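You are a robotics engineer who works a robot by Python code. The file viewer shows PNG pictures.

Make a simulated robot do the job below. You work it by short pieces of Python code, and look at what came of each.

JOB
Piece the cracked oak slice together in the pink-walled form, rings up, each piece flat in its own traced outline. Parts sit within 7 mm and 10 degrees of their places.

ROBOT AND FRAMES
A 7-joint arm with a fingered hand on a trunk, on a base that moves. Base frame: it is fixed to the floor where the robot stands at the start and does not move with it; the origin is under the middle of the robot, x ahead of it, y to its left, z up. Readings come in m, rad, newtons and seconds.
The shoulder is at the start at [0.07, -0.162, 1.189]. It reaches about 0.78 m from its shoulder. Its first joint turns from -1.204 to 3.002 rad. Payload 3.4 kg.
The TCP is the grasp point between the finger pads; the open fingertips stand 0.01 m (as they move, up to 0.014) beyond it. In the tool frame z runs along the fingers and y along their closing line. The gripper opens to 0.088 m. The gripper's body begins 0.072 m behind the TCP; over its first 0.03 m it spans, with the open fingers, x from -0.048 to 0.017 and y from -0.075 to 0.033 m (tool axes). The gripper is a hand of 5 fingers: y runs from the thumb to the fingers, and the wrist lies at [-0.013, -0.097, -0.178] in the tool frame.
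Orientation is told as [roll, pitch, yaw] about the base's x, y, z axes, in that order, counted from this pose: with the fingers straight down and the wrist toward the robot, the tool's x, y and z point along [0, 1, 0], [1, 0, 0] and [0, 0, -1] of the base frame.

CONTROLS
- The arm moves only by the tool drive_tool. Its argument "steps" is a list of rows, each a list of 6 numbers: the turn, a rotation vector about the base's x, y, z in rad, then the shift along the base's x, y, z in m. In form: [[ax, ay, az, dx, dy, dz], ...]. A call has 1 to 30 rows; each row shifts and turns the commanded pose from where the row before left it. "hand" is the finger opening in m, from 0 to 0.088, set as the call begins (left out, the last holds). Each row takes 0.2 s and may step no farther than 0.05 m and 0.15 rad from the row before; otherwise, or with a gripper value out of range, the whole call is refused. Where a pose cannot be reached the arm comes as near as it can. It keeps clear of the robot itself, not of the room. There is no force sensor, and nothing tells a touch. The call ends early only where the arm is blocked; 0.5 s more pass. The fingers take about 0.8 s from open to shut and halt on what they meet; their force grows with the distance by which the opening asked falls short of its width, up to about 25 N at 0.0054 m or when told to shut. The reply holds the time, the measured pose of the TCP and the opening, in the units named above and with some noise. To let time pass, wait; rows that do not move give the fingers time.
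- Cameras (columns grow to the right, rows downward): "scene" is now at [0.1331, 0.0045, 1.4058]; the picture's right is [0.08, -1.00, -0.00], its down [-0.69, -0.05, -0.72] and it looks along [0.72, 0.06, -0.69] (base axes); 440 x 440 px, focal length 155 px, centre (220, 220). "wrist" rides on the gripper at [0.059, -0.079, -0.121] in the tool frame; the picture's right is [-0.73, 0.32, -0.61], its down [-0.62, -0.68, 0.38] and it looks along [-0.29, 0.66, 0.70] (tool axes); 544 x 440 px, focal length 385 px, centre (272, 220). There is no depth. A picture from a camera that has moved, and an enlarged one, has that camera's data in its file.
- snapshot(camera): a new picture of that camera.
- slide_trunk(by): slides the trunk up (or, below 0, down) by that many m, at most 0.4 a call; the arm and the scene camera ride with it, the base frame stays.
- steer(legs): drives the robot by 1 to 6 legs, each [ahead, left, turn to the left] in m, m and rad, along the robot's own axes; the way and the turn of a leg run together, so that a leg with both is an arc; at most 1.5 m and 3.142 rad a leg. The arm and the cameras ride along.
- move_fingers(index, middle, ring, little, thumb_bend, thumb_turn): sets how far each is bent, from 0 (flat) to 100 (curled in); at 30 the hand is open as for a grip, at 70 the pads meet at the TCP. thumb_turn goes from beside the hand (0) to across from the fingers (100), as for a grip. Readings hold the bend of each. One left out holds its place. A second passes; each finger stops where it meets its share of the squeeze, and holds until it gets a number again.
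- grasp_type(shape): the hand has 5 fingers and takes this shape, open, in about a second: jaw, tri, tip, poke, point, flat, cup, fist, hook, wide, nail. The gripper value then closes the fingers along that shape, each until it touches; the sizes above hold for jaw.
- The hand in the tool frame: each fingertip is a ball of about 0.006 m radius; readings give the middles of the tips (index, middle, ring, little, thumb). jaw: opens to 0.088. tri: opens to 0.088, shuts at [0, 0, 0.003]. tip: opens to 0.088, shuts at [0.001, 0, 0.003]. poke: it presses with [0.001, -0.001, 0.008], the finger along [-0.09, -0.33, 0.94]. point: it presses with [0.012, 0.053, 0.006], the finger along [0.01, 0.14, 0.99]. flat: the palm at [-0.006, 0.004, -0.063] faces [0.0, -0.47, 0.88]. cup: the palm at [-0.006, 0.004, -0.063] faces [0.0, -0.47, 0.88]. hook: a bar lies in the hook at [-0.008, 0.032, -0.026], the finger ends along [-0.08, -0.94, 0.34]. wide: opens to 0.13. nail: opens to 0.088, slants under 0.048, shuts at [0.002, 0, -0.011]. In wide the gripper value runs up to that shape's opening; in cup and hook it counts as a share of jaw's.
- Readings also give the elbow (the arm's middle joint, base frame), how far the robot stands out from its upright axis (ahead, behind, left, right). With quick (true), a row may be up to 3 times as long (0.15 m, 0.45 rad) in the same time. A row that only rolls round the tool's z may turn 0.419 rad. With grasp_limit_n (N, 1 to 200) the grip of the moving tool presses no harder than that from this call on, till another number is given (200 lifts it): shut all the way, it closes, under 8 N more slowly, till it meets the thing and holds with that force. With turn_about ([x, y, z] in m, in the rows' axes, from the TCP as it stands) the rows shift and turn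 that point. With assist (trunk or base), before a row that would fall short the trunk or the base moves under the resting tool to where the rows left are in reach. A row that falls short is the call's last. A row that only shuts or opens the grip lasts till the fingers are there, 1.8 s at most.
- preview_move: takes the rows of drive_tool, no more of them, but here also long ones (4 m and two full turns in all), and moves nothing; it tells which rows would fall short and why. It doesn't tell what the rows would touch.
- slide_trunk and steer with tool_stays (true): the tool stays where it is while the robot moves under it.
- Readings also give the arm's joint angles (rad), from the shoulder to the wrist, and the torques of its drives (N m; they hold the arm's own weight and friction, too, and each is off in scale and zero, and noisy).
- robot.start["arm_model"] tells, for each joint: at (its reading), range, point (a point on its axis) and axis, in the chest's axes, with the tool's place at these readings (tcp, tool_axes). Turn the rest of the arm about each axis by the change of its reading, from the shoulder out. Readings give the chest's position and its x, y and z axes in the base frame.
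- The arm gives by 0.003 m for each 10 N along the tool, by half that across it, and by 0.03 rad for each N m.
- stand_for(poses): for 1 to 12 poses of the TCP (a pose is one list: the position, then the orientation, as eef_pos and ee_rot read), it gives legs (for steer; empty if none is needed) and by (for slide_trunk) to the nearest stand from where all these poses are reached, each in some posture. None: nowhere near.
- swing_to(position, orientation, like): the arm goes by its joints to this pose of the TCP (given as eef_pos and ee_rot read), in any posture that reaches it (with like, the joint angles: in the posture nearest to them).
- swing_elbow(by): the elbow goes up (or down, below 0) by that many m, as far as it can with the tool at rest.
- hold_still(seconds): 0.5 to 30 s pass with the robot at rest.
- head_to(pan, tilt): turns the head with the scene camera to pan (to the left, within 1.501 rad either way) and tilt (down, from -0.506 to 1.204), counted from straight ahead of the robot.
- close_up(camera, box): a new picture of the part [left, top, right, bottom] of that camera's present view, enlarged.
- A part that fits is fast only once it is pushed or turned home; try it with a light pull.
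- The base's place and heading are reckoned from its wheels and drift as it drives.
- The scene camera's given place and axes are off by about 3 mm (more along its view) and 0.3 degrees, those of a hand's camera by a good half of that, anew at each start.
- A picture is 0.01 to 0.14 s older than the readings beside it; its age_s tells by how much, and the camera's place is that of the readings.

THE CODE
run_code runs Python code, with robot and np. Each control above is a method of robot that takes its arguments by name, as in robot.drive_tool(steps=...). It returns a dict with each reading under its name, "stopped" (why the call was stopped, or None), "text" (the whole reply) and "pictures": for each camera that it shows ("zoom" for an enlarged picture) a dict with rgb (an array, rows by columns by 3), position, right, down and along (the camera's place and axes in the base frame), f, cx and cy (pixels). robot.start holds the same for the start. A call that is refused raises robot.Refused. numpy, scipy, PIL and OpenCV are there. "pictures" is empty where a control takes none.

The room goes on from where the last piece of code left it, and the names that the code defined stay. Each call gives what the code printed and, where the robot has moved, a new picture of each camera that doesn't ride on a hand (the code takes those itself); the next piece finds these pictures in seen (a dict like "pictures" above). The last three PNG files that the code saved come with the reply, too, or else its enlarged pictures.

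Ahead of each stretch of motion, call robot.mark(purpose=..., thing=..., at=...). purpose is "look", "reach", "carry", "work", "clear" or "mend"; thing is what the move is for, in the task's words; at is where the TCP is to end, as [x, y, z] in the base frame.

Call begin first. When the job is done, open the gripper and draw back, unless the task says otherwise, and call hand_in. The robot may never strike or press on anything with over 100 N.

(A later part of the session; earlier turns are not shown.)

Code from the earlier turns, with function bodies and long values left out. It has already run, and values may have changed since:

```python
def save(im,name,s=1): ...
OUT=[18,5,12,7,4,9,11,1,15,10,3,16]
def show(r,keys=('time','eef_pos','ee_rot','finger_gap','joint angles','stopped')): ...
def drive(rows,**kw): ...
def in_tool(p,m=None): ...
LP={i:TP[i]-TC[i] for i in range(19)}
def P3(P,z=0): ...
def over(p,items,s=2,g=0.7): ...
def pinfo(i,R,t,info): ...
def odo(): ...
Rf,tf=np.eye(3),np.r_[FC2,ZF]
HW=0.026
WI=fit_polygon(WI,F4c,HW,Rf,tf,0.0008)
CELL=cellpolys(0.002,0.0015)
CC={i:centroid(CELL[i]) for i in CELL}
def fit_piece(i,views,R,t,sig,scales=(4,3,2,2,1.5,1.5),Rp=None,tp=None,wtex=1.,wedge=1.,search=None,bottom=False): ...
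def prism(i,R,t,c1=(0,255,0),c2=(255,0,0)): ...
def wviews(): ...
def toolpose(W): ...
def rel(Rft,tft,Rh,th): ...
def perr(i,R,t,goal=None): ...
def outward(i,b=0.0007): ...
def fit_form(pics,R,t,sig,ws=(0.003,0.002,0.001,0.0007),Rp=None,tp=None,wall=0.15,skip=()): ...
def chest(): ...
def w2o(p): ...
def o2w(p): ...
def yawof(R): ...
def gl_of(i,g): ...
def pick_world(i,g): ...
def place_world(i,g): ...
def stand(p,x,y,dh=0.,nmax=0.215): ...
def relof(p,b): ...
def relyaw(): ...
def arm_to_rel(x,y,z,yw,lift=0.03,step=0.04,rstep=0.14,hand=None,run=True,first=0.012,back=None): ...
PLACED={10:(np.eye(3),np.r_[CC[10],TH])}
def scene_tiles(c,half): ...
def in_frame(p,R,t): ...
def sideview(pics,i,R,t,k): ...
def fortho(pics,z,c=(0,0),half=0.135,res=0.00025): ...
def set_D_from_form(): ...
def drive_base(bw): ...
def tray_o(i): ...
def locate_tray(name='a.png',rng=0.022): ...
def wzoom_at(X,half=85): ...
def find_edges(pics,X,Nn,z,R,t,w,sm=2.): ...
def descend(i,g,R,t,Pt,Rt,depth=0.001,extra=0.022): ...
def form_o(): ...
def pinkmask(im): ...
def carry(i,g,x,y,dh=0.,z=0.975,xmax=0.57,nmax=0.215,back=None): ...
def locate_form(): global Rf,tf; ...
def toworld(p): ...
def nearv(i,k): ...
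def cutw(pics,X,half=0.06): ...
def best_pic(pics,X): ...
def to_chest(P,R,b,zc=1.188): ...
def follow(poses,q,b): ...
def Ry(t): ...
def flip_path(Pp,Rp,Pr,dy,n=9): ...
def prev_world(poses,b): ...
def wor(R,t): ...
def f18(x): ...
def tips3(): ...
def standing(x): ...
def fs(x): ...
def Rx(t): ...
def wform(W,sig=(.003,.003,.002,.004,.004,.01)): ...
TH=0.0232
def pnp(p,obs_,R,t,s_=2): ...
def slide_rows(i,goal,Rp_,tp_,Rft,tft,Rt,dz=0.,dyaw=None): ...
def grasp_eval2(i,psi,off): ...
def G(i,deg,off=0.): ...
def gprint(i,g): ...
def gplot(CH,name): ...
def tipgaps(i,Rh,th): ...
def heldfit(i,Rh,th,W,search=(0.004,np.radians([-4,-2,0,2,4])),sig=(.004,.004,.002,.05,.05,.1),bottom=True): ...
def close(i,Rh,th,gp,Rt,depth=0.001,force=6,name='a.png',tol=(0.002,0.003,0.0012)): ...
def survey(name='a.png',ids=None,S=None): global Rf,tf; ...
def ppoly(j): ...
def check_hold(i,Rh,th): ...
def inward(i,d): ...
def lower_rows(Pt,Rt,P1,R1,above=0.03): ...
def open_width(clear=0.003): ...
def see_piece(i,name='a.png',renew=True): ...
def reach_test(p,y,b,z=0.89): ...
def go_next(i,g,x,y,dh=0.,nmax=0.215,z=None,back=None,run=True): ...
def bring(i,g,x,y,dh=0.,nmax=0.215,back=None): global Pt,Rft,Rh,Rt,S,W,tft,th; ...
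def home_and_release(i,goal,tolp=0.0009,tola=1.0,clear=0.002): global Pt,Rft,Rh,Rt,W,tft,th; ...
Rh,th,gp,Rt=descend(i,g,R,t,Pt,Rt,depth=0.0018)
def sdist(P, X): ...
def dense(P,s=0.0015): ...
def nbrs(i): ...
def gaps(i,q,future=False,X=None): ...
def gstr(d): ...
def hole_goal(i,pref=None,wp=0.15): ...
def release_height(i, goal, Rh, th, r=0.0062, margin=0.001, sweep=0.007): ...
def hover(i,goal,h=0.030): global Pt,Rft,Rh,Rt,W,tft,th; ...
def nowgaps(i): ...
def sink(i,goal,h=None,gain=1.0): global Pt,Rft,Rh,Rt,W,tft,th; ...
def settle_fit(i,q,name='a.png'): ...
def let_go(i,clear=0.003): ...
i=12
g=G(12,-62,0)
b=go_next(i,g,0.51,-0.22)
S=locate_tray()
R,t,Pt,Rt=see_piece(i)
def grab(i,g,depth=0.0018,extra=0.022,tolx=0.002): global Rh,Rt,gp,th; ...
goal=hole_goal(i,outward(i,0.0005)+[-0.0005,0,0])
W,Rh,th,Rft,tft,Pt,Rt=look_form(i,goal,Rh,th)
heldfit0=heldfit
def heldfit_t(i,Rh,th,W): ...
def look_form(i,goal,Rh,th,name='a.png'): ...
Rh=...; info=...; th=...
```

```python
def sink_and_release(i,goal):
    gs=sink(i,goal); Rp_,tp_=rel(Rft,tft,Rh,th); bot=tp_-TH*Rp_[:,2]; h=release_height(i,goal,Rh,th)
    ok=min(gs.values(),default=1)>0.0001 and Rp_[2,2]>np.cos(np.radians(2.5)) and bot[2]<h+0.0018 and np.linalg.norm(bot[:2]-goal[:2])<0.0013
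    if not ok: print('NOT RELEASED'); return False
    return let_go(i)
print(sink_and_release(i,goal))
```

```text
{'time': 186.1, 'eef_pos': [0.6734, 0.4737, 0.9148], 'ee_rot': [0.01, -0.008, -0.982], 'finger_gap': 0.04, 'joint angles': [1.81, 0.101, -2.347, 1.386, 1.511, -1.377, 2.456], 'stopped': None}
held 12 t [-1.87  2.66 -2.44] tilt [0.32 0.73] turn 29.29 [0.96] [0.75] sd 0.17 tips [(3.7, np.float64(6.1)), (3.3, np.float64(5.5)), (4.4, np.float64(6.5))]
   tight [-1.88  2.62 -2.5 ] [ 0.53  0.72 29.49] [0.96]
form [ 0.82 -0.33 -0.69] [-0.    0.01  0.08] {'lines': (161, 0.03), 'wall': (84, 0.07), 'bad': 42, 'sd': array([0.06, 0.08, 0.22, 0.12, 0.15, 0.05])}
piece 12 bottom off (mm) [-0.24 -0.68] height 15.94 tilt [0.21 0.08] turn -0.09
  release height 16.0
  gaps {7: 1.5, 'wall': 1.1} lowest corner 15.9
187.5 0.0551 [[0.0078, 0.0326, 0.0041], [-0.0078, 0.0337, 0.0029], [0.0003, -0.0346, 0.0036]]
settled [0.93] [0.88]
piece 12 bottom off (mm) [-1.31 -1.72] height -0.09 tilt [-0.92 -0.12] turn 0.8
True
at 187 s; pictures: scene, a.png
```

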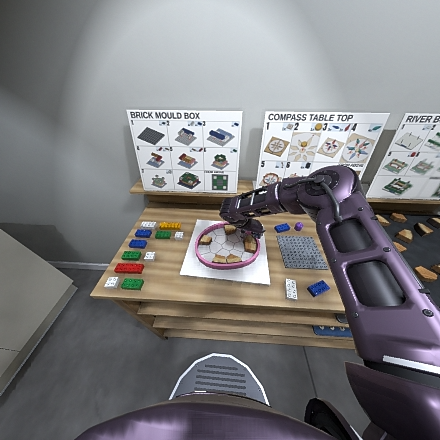

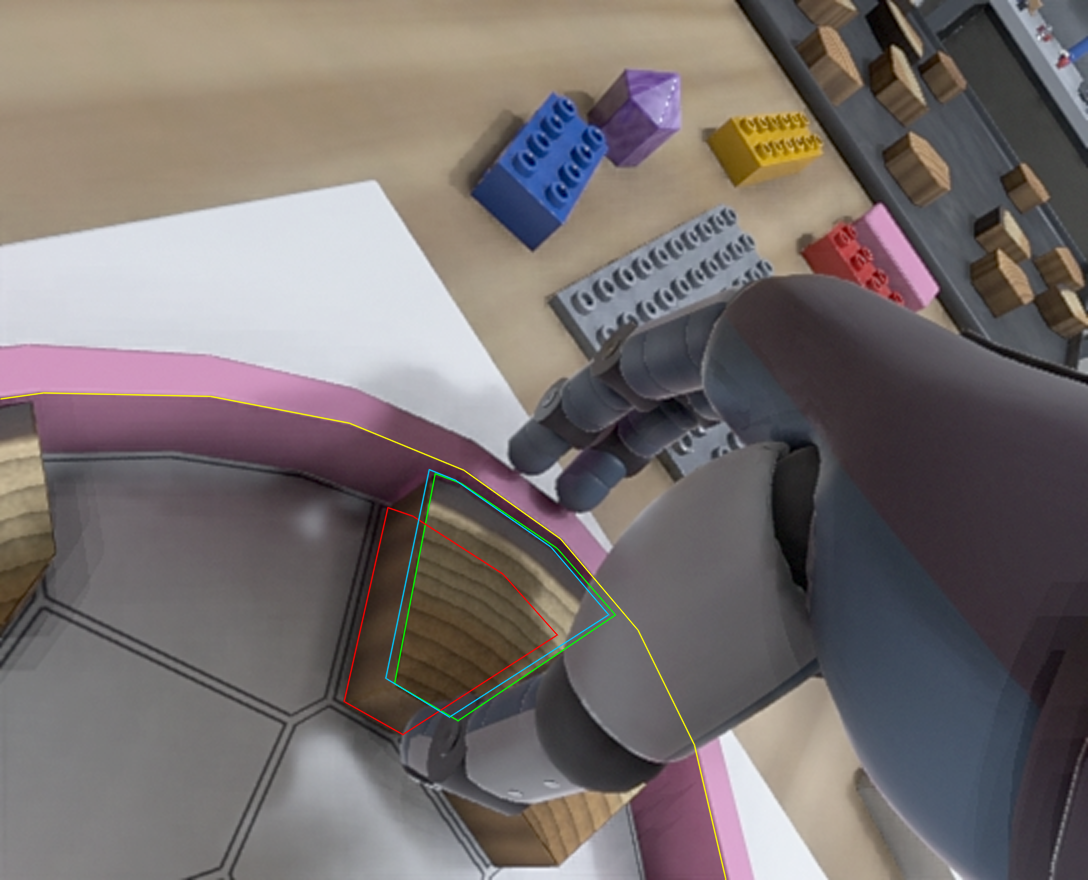

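```python
def fetch(i_,g_,x,y,dh=0.,nmax=0.215,**kw):
    global i,g,b,S,R,t,Pt,Rt
    i,g=i_,g_; gprint(i,g); b=go_next(i,g,x,y,dh,nmax,**kw); S=survey('b.png')
    set_D_from_form(); drive_base(b); S=locate_tray(); R,t,Pt,Rt=see_piece(i); print(np.round(t-Pt,3), relof(t[:2],odo()))
fetch(16,G(16,24,0),0.45,-0.22)
```

```text
16 place   24 pick  -25 wedge  7.5 margin 12 off   0 w 40 skew -2.2 wall -15 [10. 10.  6.]
pick rel [ 0.45 -0.22] -34
{'time': 190.0, 'eef_pos': [0.5727, 0.3141, 0.9888], 'ee_rot': [0.001, -0.002, -0.38], 'finger_gap': 0.0551, 'joint angles': [2.283, 0.817, -2.555, 2.374, 0.986, -1.265, 2.194], 'stopped': None}
form (760, 0.06) (628, 0.09)
10 off   1.0   1.3 turn   0.2  moved -0.0  0.1 [0.99] [0.95] 
18 off   1.8  -0.6 turn   0.2  moved -0.0  0.1 [0.95] [1.0] 
 9 off  -0.3  -0.6 turn   0.1  moved -0.0  0.0 [0.97] [0.9] 
 7 off  -0.4  -0.9 turn   0.4  moved -0.3  0.1 [0.96] [0.97] 
11 off   0.3   2.1 turn  -1.7  moved -0.1  0.1 [0.98] [0.99] 
12 off  -1.0  -0.9 turn   1.0  moved  0.4  0.4 [0.98] [0.98] 
leg [-0.069 -0.625  0.019] landed off [-0.007 -0.003 -0.011] None t 193.9
tray: seen [0, 1, 2, 3, 4, 5, 6, 8, 14, 15, 16, 17] resid [0.1 0.  0.1 0.1 0.  0.  0.  0.  0.  0.  0.  0.1] drift change [-3.3  1.7] 0.14
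base n,v [ 0.135 -0.193] heading -0.8
seen 16 [-0.4 -0.5 -0. ] [0.98] [0.91]
  edges [ 0.08 -0.04 -0.23] [(91, -0.03), (43, 0.03)]
  texture renewed
[ 0.026  0.019 -0.102] [ 0.4574 -0.2126]
at 194 s; pictures: scene, b.png, a.png
```

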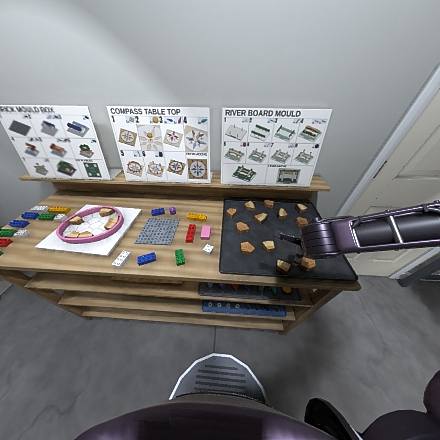

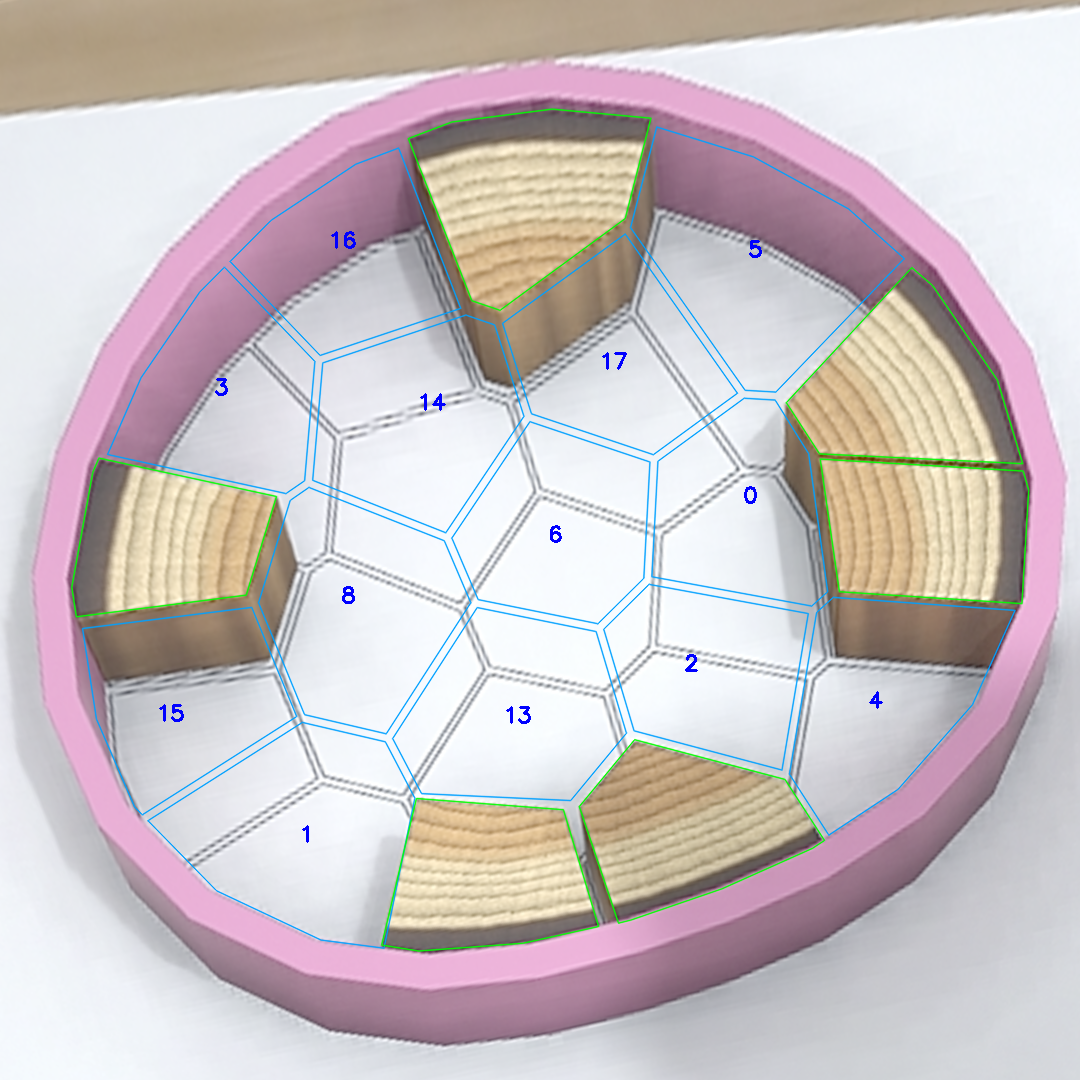

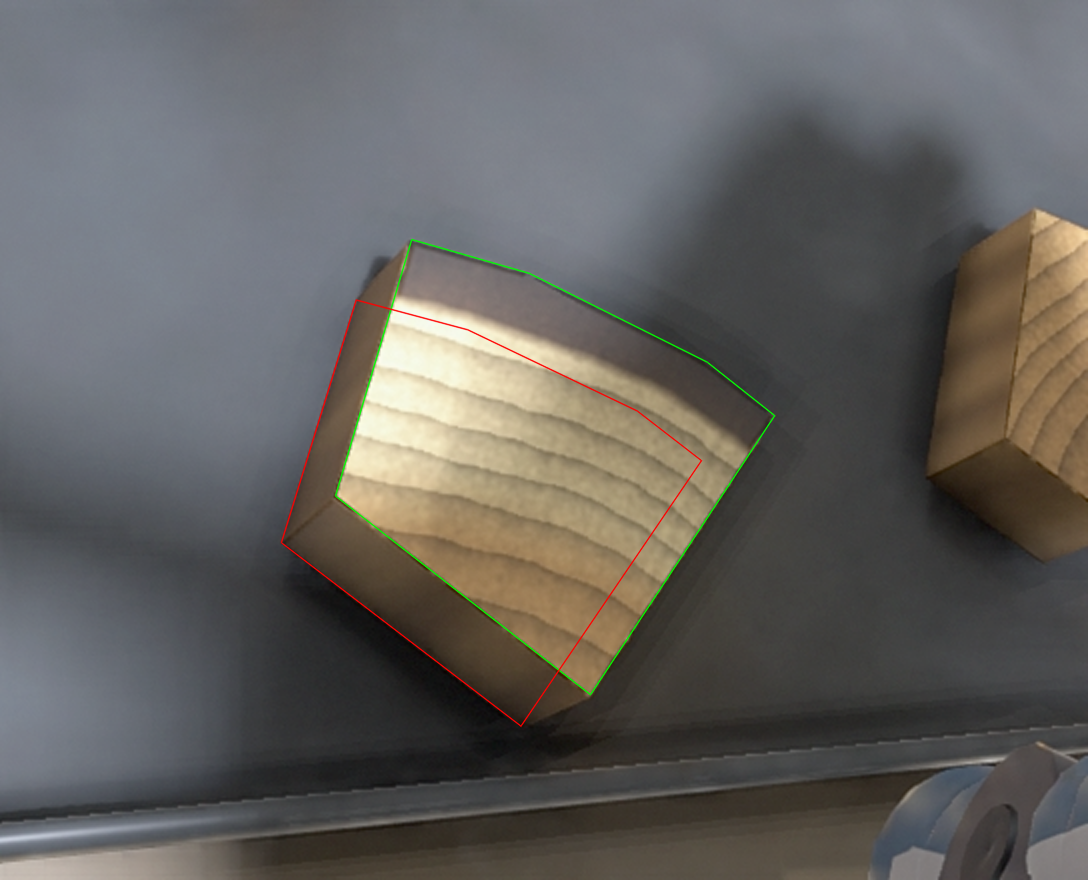

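```python
grab(i,g,extra=0.018)
```

```text
{'time': 195.4, 'eef_pos': [0.6677, -0.2929, 0.8857], 'ee_rot': [-0.002, 0.001, -0.357], 'finger_gap': 0.0608, 'joint angles': [1.845, 0.752, -2.436, 2.161, 0.724, -1.262, 2.283], 'stopped': None}
grip point in tool [ 1.88 -0.08 -1.7 ] {'ncc': [0.99], 'vis': [0.83], 'edge': [(59, -0.03), (37, 0.01)], 'sd': array([0.09, 0.03, 0.14, 0.13, 0.09, 0.1 ])}
197.0 0.0367 [[0.0081, 0.0195, 0.0047], [-0.0066, 0.0235, 0.0027], [-0.0002, -0.0287, 0.0015]]
held 16 t [ 1.5  -2.42 -1.33] tilt [-0.16  0.26] turn 113.88 [0.98] [0.77] sd 0.16 tips [(3.6, np.float64(5.9)), (5.0, np.float64(3.9)), (5.6, np.float64(2.9))]
at 197 s; pictures: scene, a.png
```

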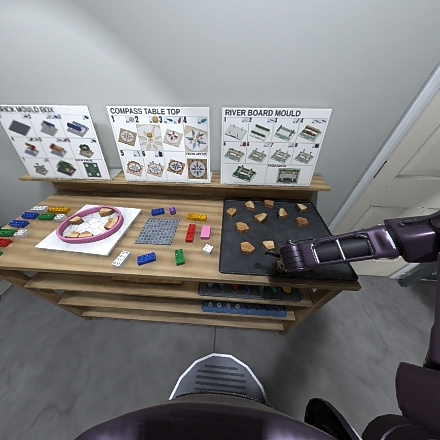

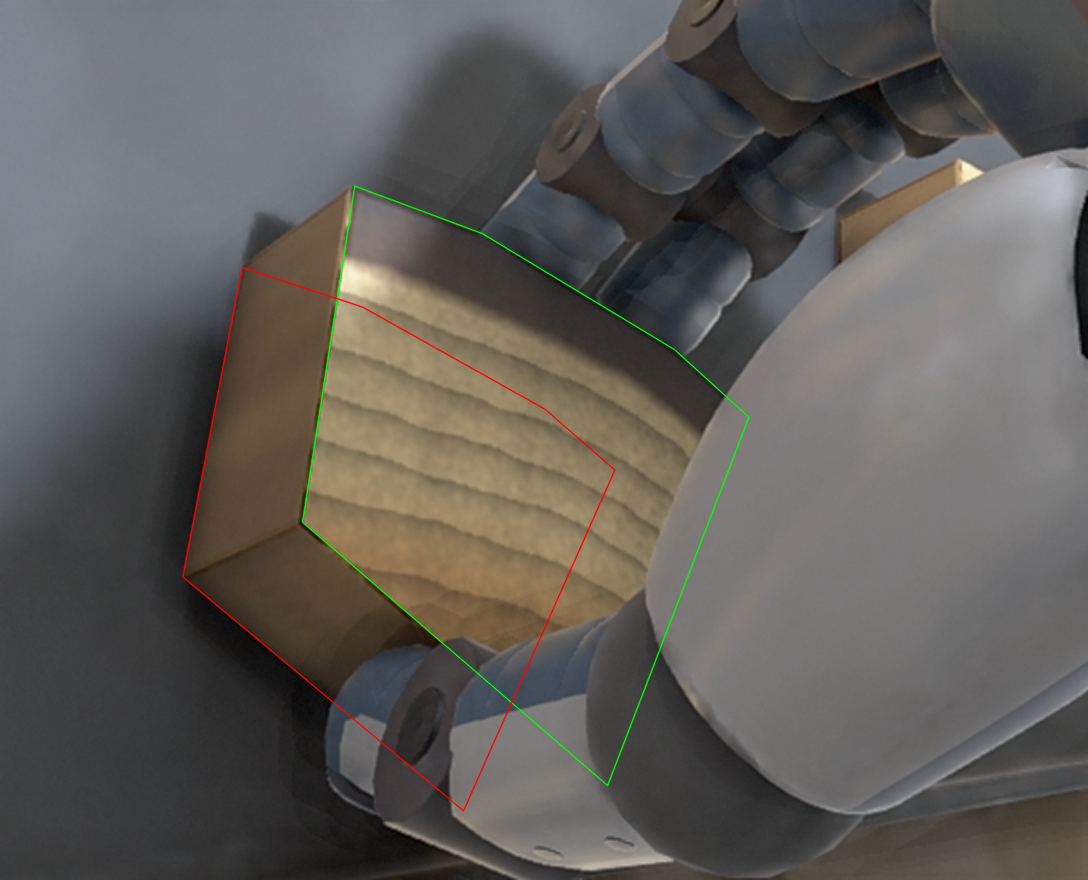

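```python
def deliver(x,y,pref,dh=0.,nmax=0.215,back=None):
    global goal,W,Rh,th,Rft,tft,Pt,Rt
    bring(i,g,x,y,dh,nmax,back); goal=hole_goal(i,pref)
    W,Rh,th,Rft,tft,Pt,Rt=look_form(i,goal,Rh,th)
    assert np.linalg.norm(Rt@tft+Pt-tf)<0.005
    return hover(i,goal)
deliver(0.60,-0.10,np.r_[CC[i]+[0.0007,-0.0012],0])
```

```text
place rel [ 0.608 -0.1  ] 15
{'time': 200.1, 'eef_pos': [0.7573, -0.1621, 0.9633], 'ee_rot': [0.006, -0.005, 0.485], 'finger_gap': 0.0334, 'joint angles': [1.843, 0.639, -2.129, 1.737, 1.096, -0.749, 1.129], 'stopped': None}
held 16 t [ 0.48 -1.59 -1.04] tilt [-0.03  0.15] turn 114.89 [0.9] [0.74] sd 0.18 tips [(2.9, np.float64(4.6)), (2.8, np.float64(4.4)), (4.7, np.float64(3.6))]
  shifted 1.4 mm 1.0 deg 0.0334 [[0.0073, 0.0197, 0.0036], [-0.0085, 0.022, 0.0034], [-0.0009, -0.027, 0.0025]]
leg [0.075 0.754 0.013] landed off [0.002 0.009 0.008] None t 204.4
form: shift [1.7 9.3 0. ] 0.53 {'lines': (740, 0.04), 'wall': (585, 0.07), 'bad': 165}
base n,v [0.216 0.565] heading -0.1
held 16 t [ 1.41 -1.64 -1.18] tilt [-0.07  0.52] turn 115.19 [0.93] [0.73] sd 0.17 tips [(4.0, np.float64(5.0)), (2.8, np.float64(4.4)), (4.5, np.float64(4.7))]
  shifted 0.9 mm 0.5 deg 0.0329 [[0.0085, 0.0207, 0.004], [-0.0085, 0.022, 0.0034], [0.0002, -0.0269, 0.0033]]
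goal off [ 0.25 -1.31] -0.07 {18: 1.8, 'wall': 1.7}
held 16 t [ 1.41 -1.64 -1.21] tilt [-0.04  0.53] turn 115.2 [0.92] [0.72] sd 0.17 tips [(4.0, np.float64(5.0)), (2.8, np.float64(4.4)), (4.5, np.float64(4.7))]
   tight [ 1.41 -1.64 -1.2 ] [ -0.05   0.52 115.2 ] [0.92]
form [-0.42  1.09 -0.39] [-0.02  0.06  0.08] {'lines': (261, 0.03), 'wall': (145, 0.07), 'bad': 22, 'sd': array([0.04, 0.02, 0.1 , 0.07, 0.09, 0.03])}
piece 16 bottom off (mm) [-39.07  -1.95] height 62.02 tilt [0.3  0.36] turn -0.93
{'time': 205.3, 'eef_pos': [0.6907, 0.6217, 0.9317], 'ee_rot': [-0.004, -0.009, 0.523], 'finger_gap': 0.0329, 'joint angles': [1.74, 0.567, -2.124, 1.515, 1.15, -0.649, 0.991], 'stopped': None}
held 16 t [ 1.4  -1.64 -1.21] tilt [-0.05  0.63] turn 115.2 [0.91] [0.72] sd 0.17 tips [(4.0, np.float64(5.0)), (2.8, np.float64(4.3)), (4.5, np.float64(4.8))]
   tight [ 1.4  -1.64 -1.21] [ -0.06   0.6  115.2 ] [0.91]
form [0.08 0.59 0.33] [-0.04 -0.03  0.03] {'lines': (187, 0.02), 'wall': (119, 0.06), 'bad': 6, 'sd': array([0.04, 0.03, 0.15, 0.1 , 0.11, 0.04])}
piece 16 bottom off (mm) [-1.53  0.46] height 30.8 tilt [-0.12  0.05] turn -0.12
  gaps {18: 2.7, 'wall': 2.9} lowest corner 30.7
at 205 s; pictures: scene, a.png
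```

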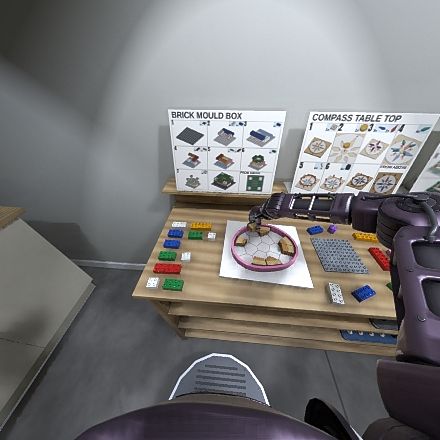

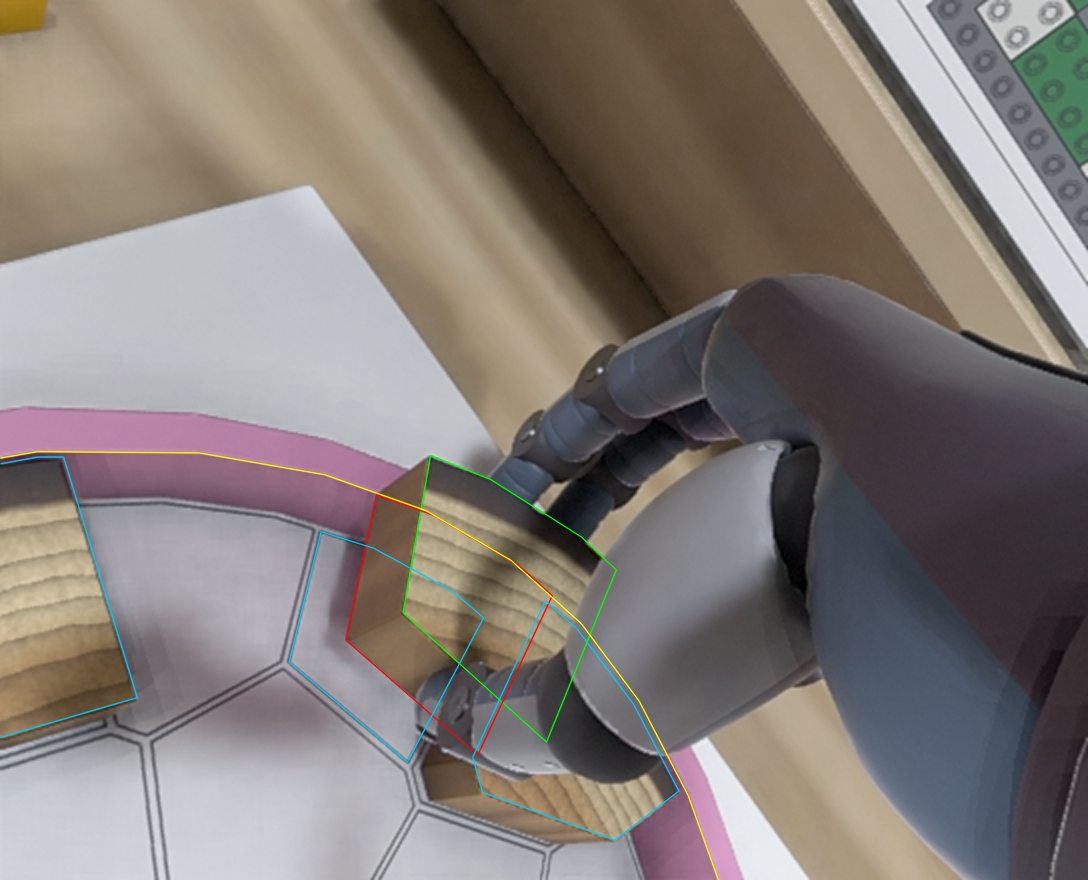

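```python
print(sink_and_release(i,goal))
```

```text
{'time': 206.8, 'eef_pos': [0.6951, 0.6215, 0.9156], 'ee_rot': [-0.002, -0.01, 0.531], 'finger_gap': 0.033, 'joint angles': [1.7, 0.557, -2.122, 1.484, 1.129, -0.623, 0.988], 'stopped': None}
held 16 t [ 1.41 -1.71 -1.33] tilt [-0.    0.66] turn 115.23 [0.91] [0.72] sd 0.18 tips [(4.1, np.float64(5.1)), (2.1, np.float64(3.8)), (4.5, np.float64(4.9))]
   tight [ 1.39 -1.66 -1.26] [ -0.07   0.6  115.2 ] [0.91]
form [ 1.24  0.43 -0.46] [-0.05  0.01  0.06] {'lines': (184, 0.03), 'wall': (124, 0.06), 'bad': 16, 'sd': array([0.04, 0.03, 0.15, 0.09, 0.11, 0.04])}
piece 16 bottom off (mm) [0.91 0.8 ] height 15.11 tilt [-0.03  0.02] turn 0.33
  release height 15.0
  gaps {18: 2.3, 'wall': 0.5} lowest corner 15.1
208.2 0.0498 [[0.0074, 0.0311, 0.0031], [-0.0084, 0.0309, 0.0032], [-0.0003, -0.0307, 0.0034]]
settled [0.98] [0.82]
piece 16 bottom off (mm) [ 2.73 -1.9 ] height -0.42 tilt [ 0.13 -0.01] turn -0.63
True
at 208 s; pictures: scene, a.png
```

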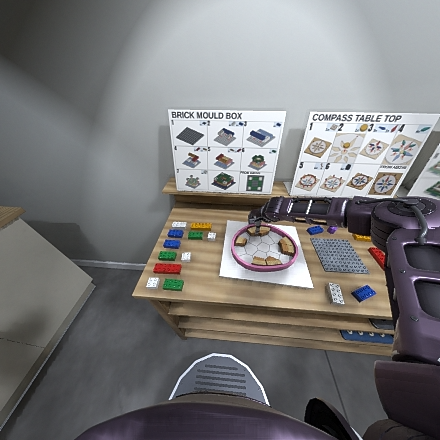

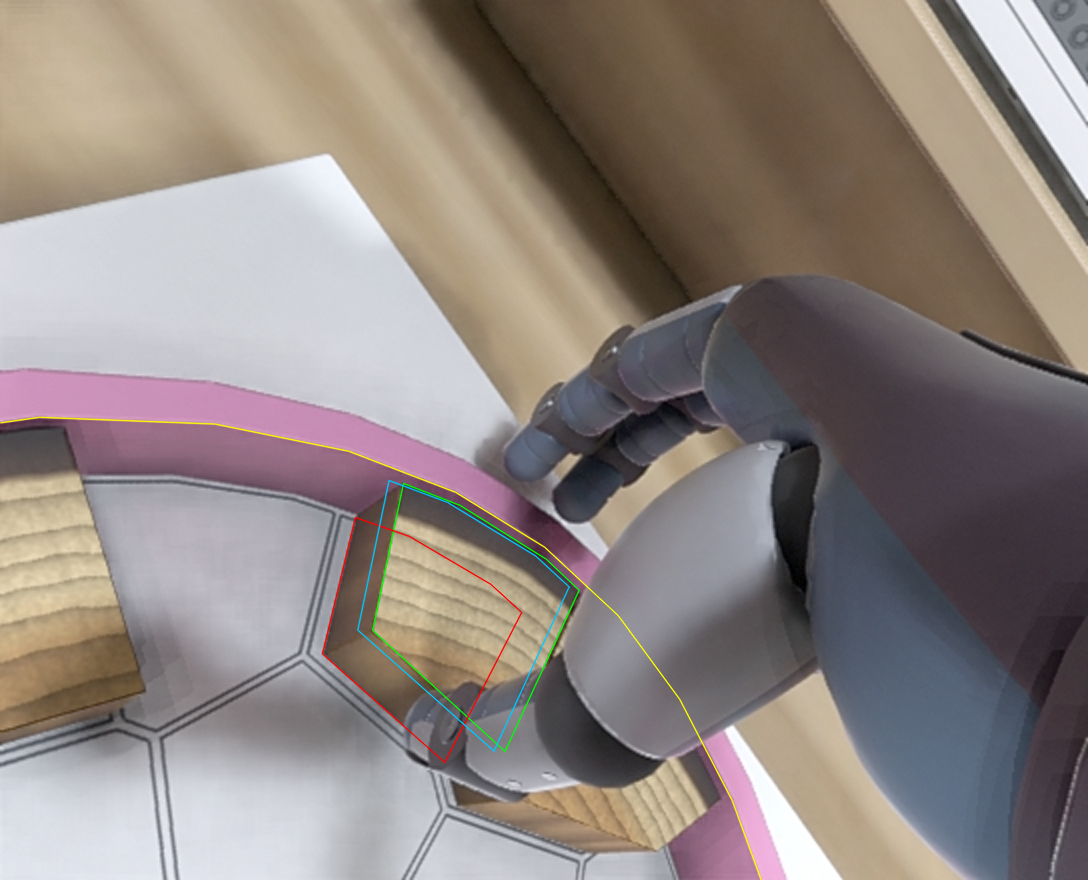

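```python
for a,o in((117,0),(117,2),(120,2),(114,3),(112,3),(120,4)): gprint(15,G(15,a,o))
fetch(15,G(15,117,0),0.49,-0.24)
```

```text
15 place  117 pick   28 wedge  2.8 margin 12 off   0 w 46 skew  1.0 wall -15 [ -4. -17.   5.]
15 place  117 pick   28 wedge  0.6 margin 12 off   2 w 46 skew  0.8 wall -15 [-4. -4.  5.]
15 place  120 pick   31 wedge  0.6 margin 12 off   2 w 46 skew  1.5 wall -15 [-7. -7.  8.]
15 place  114 pick   25 wedge  0.6 margin 12 off   3 w 46 skew  0.1 wall -15 [-1. -1.  2.]
15 place  112 pick   23 wedge  1.4 margin 12 off   3 w 46 skew -0.3 wall -15 [ 1. -6. -0.]
15 place  120 pick   31 wedge  0.6 margin 12 off   4 w 46 skew  1.5 wall -15 [-7. -7.  8.]
15 place  117 pick   28 wedge  2.8 margin 12 off   0 w 46 skew  1.0 wall -15 [ -4. -17.   5.]
pick rel [ 0.49 -0.24] 19
{'time': 211.3, 'eef_pos': [0.6023, 0.438, 0.9871], 'ee_rot': [-0.003, -0.002, 0.579], 'finger_gap': 0.0498, 'joint angles': [1.965, 1.283, -2.11, 2.033, 1.271, -0.798, 0.546], 'stopped': None}
form (716, 0.05) (655, 0.08)
10 off   1.1   1.2 turn   0.1  moved  0.1 -0.1 [0.99] [0.95] 
18 off   1.7  -1.1 turn   0.2  moved -0.1 -0.5 [0.96] [1.0] 
 9 off  -0.2  -0.7 turn   0.1  moved  0.0 -0.1 [0.97] [0.9] 
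 7 off  -0.4  -1.0 turn   0.4  moved  0.0 -0.1 [0.97] [0.97] 
11 off   0.3   1.9 turn  -1.7  moved  0.0 -0.2 [0.98] [0.99] 
12 off  -0.9  -1.0 turn   1.0  moved  0.0 -0.1 [0.98] [0.98] 
16 off   2.5  -1.7 turn  -0.6  moved -0.2  0.2 [0.97] [0.98] 
leg [-0.024 -0.699  0.001] landed off [ 0.002  0.002 -0.003] None t 215.7
tray: seen [0, 1, 2, 3, 4, 5, 8, 13, 14, 17] resid [0.1 0.1 0.2 0.1 0.  0.  0.  0.  0.1 0.1] drift change [-0.8  2.8] 0.27
base n,v [ 0.195 -0.132] heading -0.5
seen 15 [ 0.6 -0.8 -0.1] [0.96] [0.9]
  edges [ 0.56  0.14 -1.13] [(71, -0.02), (47, 0.02)]
  texture renewed
[ 0.009  0.025 -0.1  ] [ 0.4904 -0.2381]
at 216 s; pictures: scene, b.png, a.png
```

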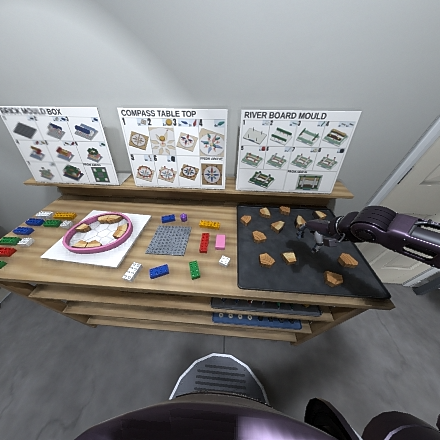

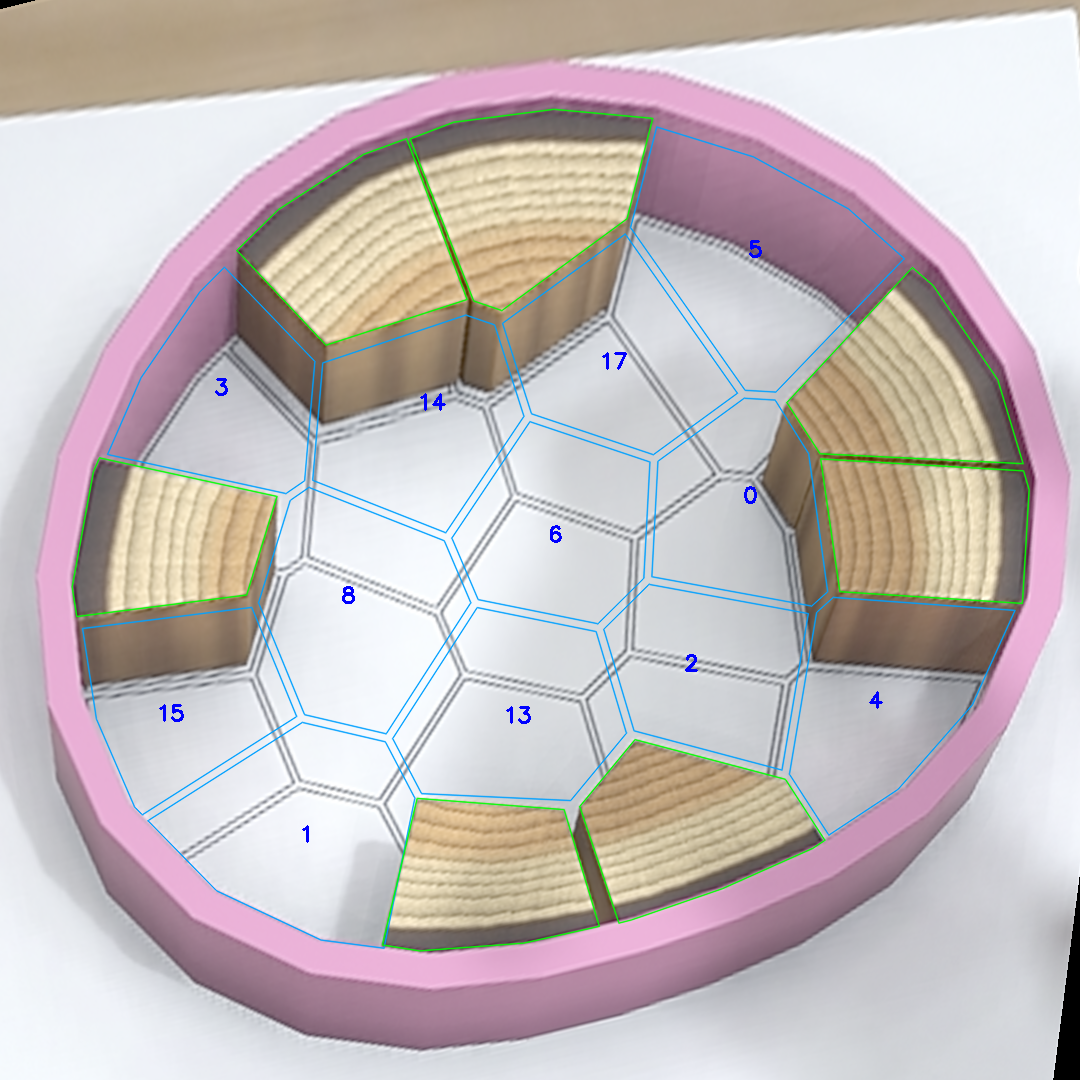

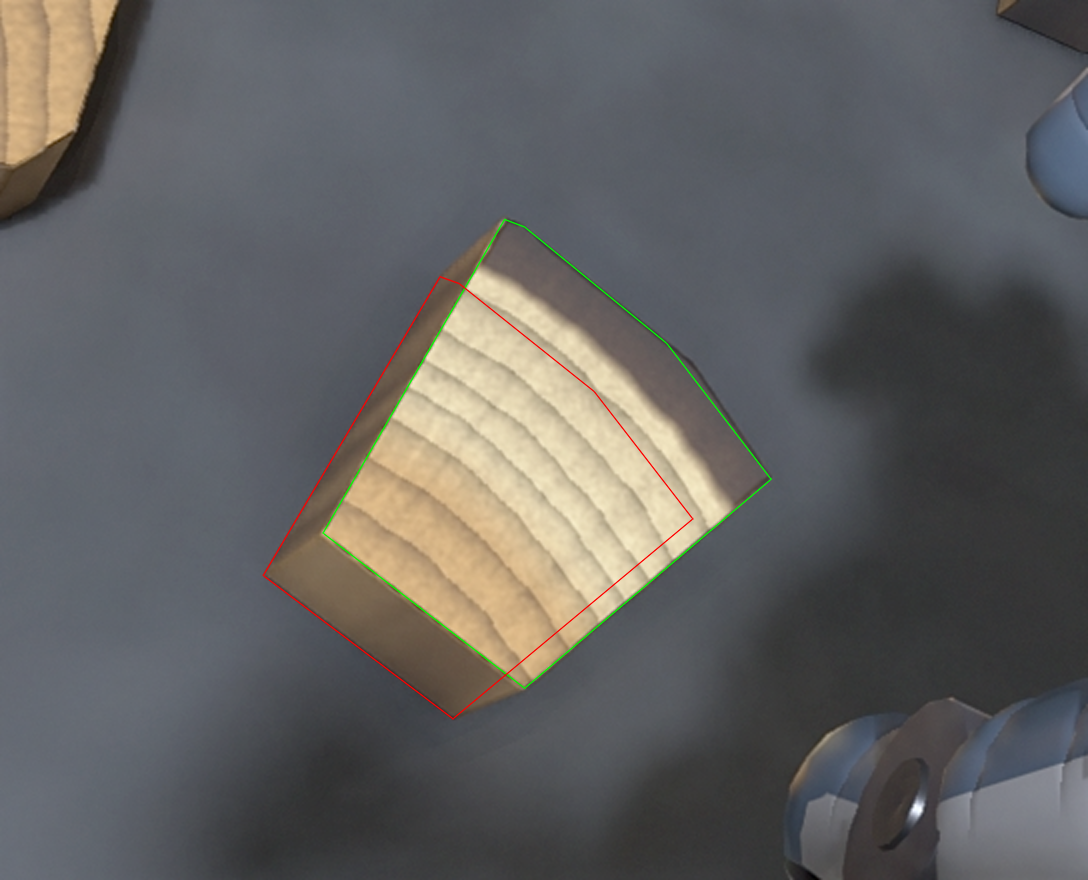

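```python
g=G(15,115,1.5); gprint(i,g); grab(i,g,extra=0.02)
```

```text
15 place  115 pick   26 wedge  1.5 margin 12 off   2 w 46 skew  0.4 wall -15 [ -2. -10.   3.]
{'time': 217.3, 'eef_pos': [0.7569, -0.2165, 0.8858], 'ee_rot': [-0.001, 0.004, 0.558], 'finger_gap': 0.0677, 'joint angles': [1.655, 1.119, -2.128, 1.927, 0.873, -0.606, 0.901], 'stopped': None}
grip point in tool [-0.67 -0.36 -1.13] {'ncc': [0.92], 'vis': [0.79], 'edge': [(45, 0.02), (40, -0.03)], 'sd': array([0.03, 0.1 , 0.14, 0.1 , 0.11, 0.1 ])}
218.8 0.044 [[0.0069, 0.0265, 0.0042], [-0.0075, 0.0259, 0.0032], [-0.0002, -0.0326, 0.0033]]
held 15 t [-1.84 -1.06 -0.47] tilt [ 0.2  -0.39] turn -155.56 [0.89] [0.77] sd 0.16 tips [(5.4, np.float64(4.8)), (5.3, np.float64(3.9)), (7.1, np.float64(3.6))]
219.6 0.0409 [[0.0072, 0.0252, 0.0035], [-0.007, 0.0254, 0.0031], [0.0003, -0.0305, 0.0029]]
held 15 t [-1.94 -0.34 -0.66] tilt [-0.15 -0.42] turn -155.37 [0.89] [0.76] sd 0.17 tips [(3.4, np.float64(4.4)), (4.0, np.float64(3.9)), (5.7, np.float64(3.3))]
at 220 s; pictures: scene, a.png
```

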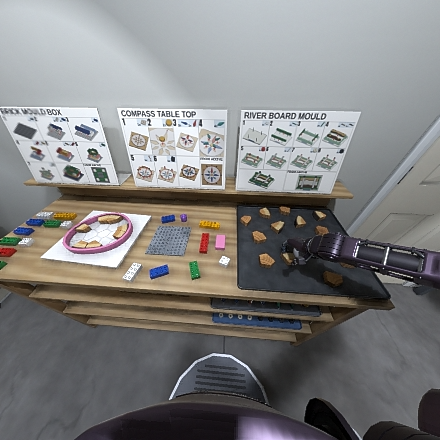

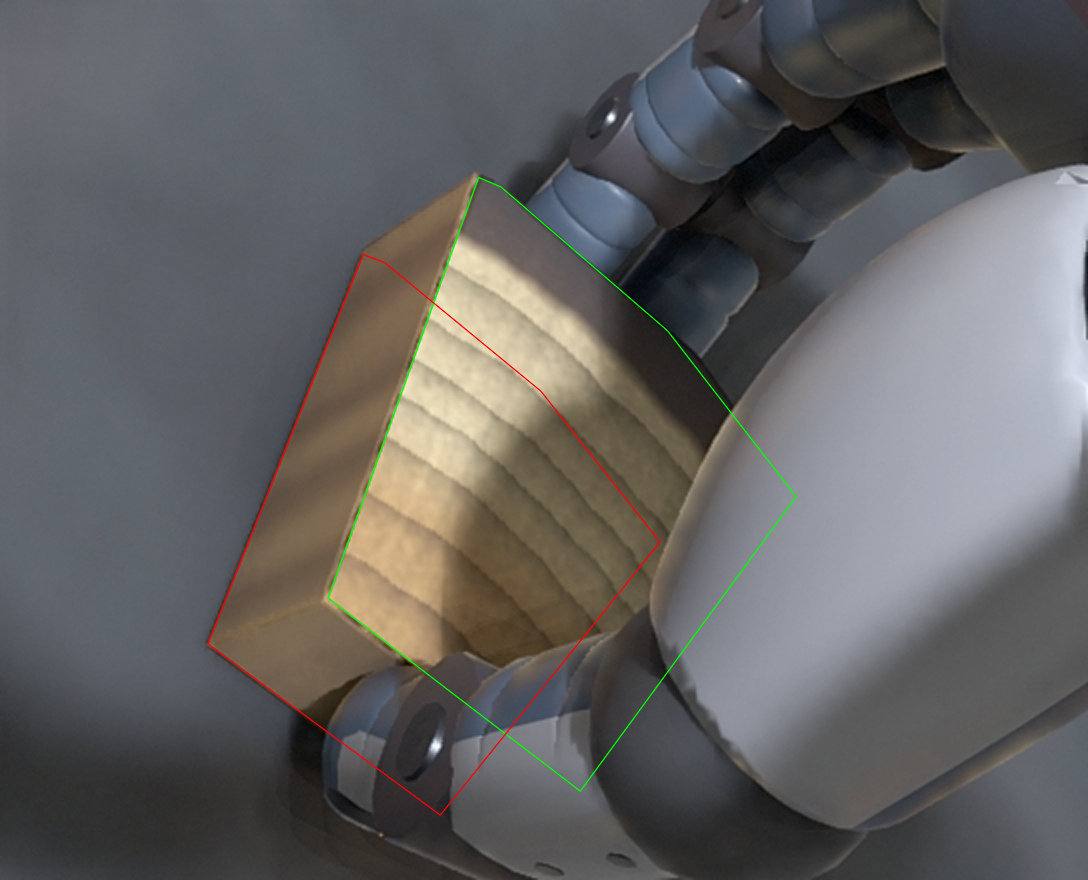

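```python
pw,yw=place_world(i,g)
for x,y in((0.51,-0.1),(0.51,-0.2),(0.53,-0.1),(0.53,-0.2)): print(reach_test(pw,yw,stand(pw,x,y),z=0.92))
```

```text
([0.51, -0.1], 106, '>30')
([0.51, -0.2], 106, '>30')
([0.53, -0.1], 106, '>30')
([0.53, -0.2], 106, 20)
at 220 s; pictures: scene
```

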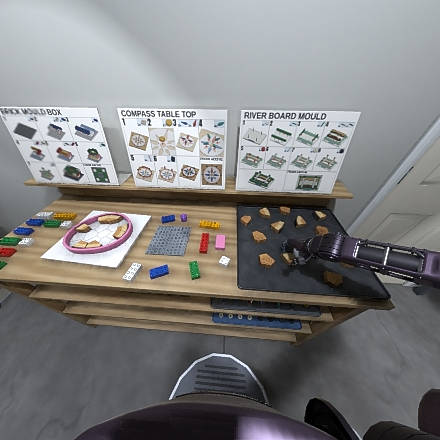

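```python
deliver(0.52,-0.05,np.r_[CC[i]+[0.0012,0.0005],0])
```

```text
place rel [ 0.52 -0.05] 106
{'time': 223.0, 'eef_pos': [0.7374, -0.0315, 0.9638], 'ee_rot': [0.005, -0.008, 2.09], 'finger_gap': 0.0408, 'joint angles': [1.564, 0.541, -1.735, 1.29, 2.243, -1.159, -1.278], 'stopped': None}
held 15 t [-1.82 -0.88 -1.12] tilt [-1.17 -0.03] turn -155.53 [0.95] [0.75] sd 0.17 tips [(4.0, np.float64(4.8)), (4.6, np.float64(4.1)), (5.2, np.float64(4.0))]
  shifted 0.7 mm 1.1 deg 0.0408 [[0.0072, 0.0252, 0.0035], [-0.007, 0.0254, 0.0031], [0.0003, -0.0305, 0.0029]]
leg [0.004 0.7   0.008] landed off [ 0.    -0.024 -0.006] None t 226.8
form: shift [-0.8  1.1 -0.1] 0.29 {'lines': (591, 0.04), 'wall': (520, 0.06), 'bad': 153}
base n,v [0.197 0.547] heading -0.6
held 15 t [-1.82 -0.71 -0.84] tilt [-1.5   0.38] turn -155.45 [0.97] [0.73] sd 0.15 tips [(3.3, np.float64(4.6)), (4.5, np.float64(3.6)), (5.3, np.float64(4.0))]
  shifted 0.3 mm 0.5 deg 0.0399 [[0.0076, 0.0247, 0.0037], [-0.007, 0.0254, 0.0031], [0.0003, -0.0305, 0.0029]]
goal off [ 1.28 -0.03] -0.0 {10: 1.9, 'wall': 1.7}
held 15 t [-1.81 -0.7  -0.85] tilt [-1.52  0.37] turn -155.45 [0.97] [0.73] sd 0.15 tips [(3.3, np.float64(4.6)), (4.4, np.float64(3.6)), (5.3, np.float64(4.0))]
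   tight [-1.82 -0.69 -0.84] [  -1.52    0.36 -155.46] [0.97]
form [-0.59  0.43 -0.16] [0.06 0.04 0.1 ] {'lines': (227, 0.03), 'wall': (28, 0.08), 'bad': 135, 'sd': array([0.03, 0.05, 0.15, 0.1 , 0.1 , 0.04])}
piece 15 bottom off (mm) [  2.02 -32.37] height 61.11 tilt [-0.74  1.71] turn -0.77
{'time': 227.9, 'eef_pos': [0.5687, 0.6581, 0.9309], 'ee_rot': [-0.026, -0.004, 2.098], 'finger_gap': 0.0399, 'joint angles': [1.496, 0.464, -1.73, 1.267, 2.183, -1.075, -1.274], 'stopped': None}
held 15 t [-1.79 -0.74 -0.89] tilt [-1.62  0.4 ] turn -155.48 [0.97] [0.73] sd 0.15 tips [(3.3, np.float64(4.7)), (4.5, np.float64(3.7)), (5.3, np.float64(4.1))]
   tight [-1.81 -0.7  -0.84] [  -1.62    0.36 -155.49] [0.97]
form [-0.65  0.18  0.69] [-0.13  0.16  0.1 ] {'lines': (159, 0.03), 'wall': (76, 0.1), 'bad': 59, 'sd': array([0.05, 0.06, 0.22, 0.13, 0.12, 0.05])}
piece 15 bottom off (mm) [-1.35  1.81] height 28.92 tilt [-0.09 -0.08] turn 0.12
  gaps {10: 3.0, 'wall': -0.3} lowest corner 28.9
at 228 s; pictures: scene, a.png
```

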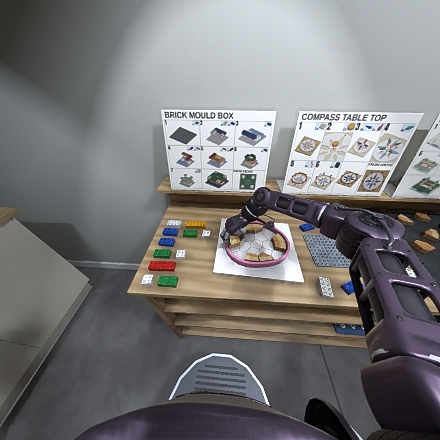

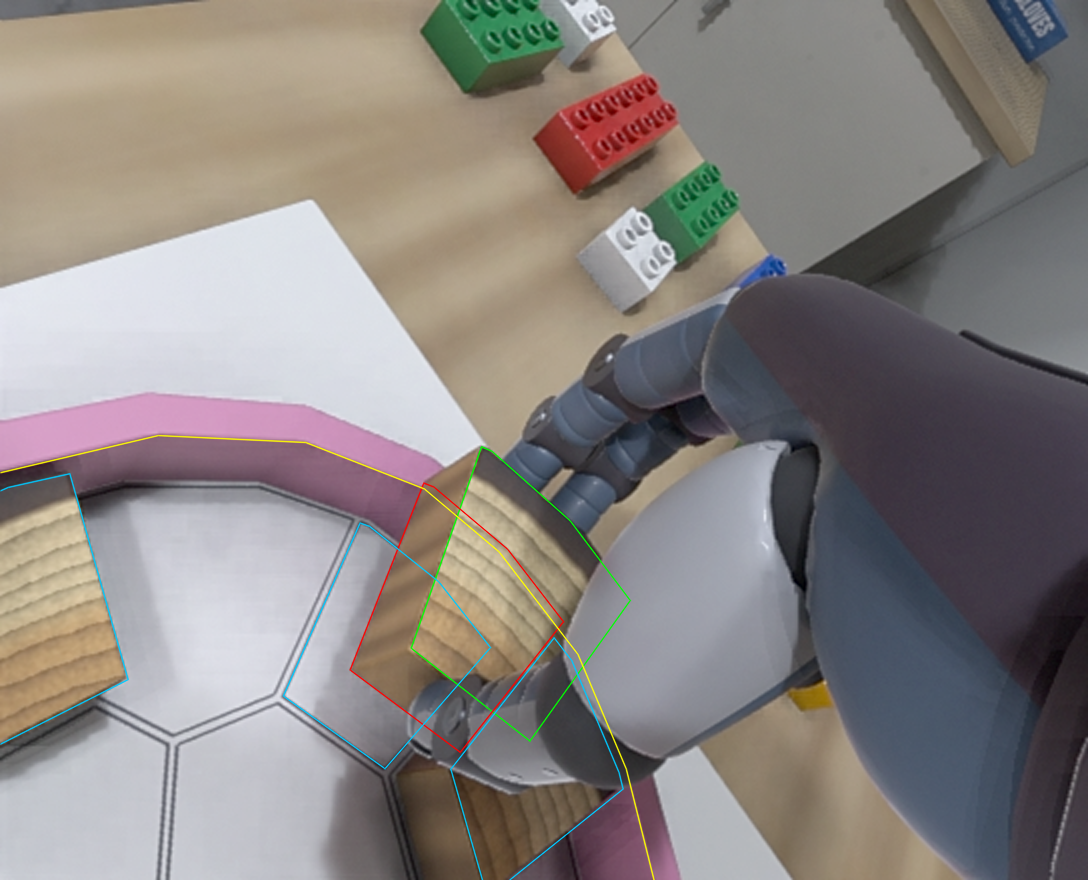

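```python
def sink(i,goal,h=None,gain=1.0):
    global W,Rh,th,Rft,tft,Pt,Rt
    Rp_,tp_=rel(Rft,tft,Rh,th); bot=tp_-TH*Rp_[:,2]; h=release_height(i,goal,Rh,th) if h is None else h
    rim=HW if i in OUT else TH
    row=slide_rows(i,goal,Rp_,tp_,Rft,tft,Rt,dz=0.); d=bot[2]-h; d0=max(0,min(d,bot[2]-rim-0.003)); row[5]=-float(d0); d-=d0; rows=[row]
    if np.linalg.norm(bot[:2]-goal[:2])>0.0012 and d>0.004: rows.append([0,0,0,0,0,-0.0015]); d-=0.0015
    n=max(1,int(np.ceil(d/0.005))); rows+=([[0,0,0,0,0,float(-d/n)]]*n if d>0.0004 else [])
    show(drive(rows)); W,Rh,th,Rft,tft,Pt,Rt=look_form(i,goal,Rh,th); print('  release height',round(h*1e3,1)); return nowgaps(i)
goal=goal+[0.0001,-0.0002,0]
print(sink_and_release(i,goal))
```

```text
{'time': 229.3, 'eef_pos': [0.5724, 0.6543, 0.9171], 'ee_rot': [-0.027, -0.004, 2.096], 'finger_gap': 0.0399, 'joint angles': [1.463, 0.463, -1.724, 1.241, 2.173, -1.07, -1.306], 'stopped': None}
held 15 t [-1.79 -0.74 -0.89] tilt [-1.57  0.41] turn -155.44 [0.97] [0.73] sd 0.15 tips [(3.3, np.float64(4.7)), (4.5, np.float64(3.7)), (5.3, np.float64(4.1))]
   tight [-1.81 -0.71 -0.84] [  -1.6     0.37 -155.47] [0.97]
form [ 0.09 -0.34  0.27] [-0.16  0.18  0.  ] {'lines': (153, 0.04), 'wall': (91, 0.1), 'bad': 66, 'sd': array([0.05, 0.07, 0.22, 0.12, 0.11, 0.05])}
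piece 15 bottom off (mm) [ 1.25 -1.34] height 14.45 tilt [ 0.01 -0.24] turn 0.14
  release height 14.6
  gaps {10: 0.8, 'wall': 3.4} lowest corner 14.3
NOT RELEASED
False
at 229 s; pictures: scene, a.png
```

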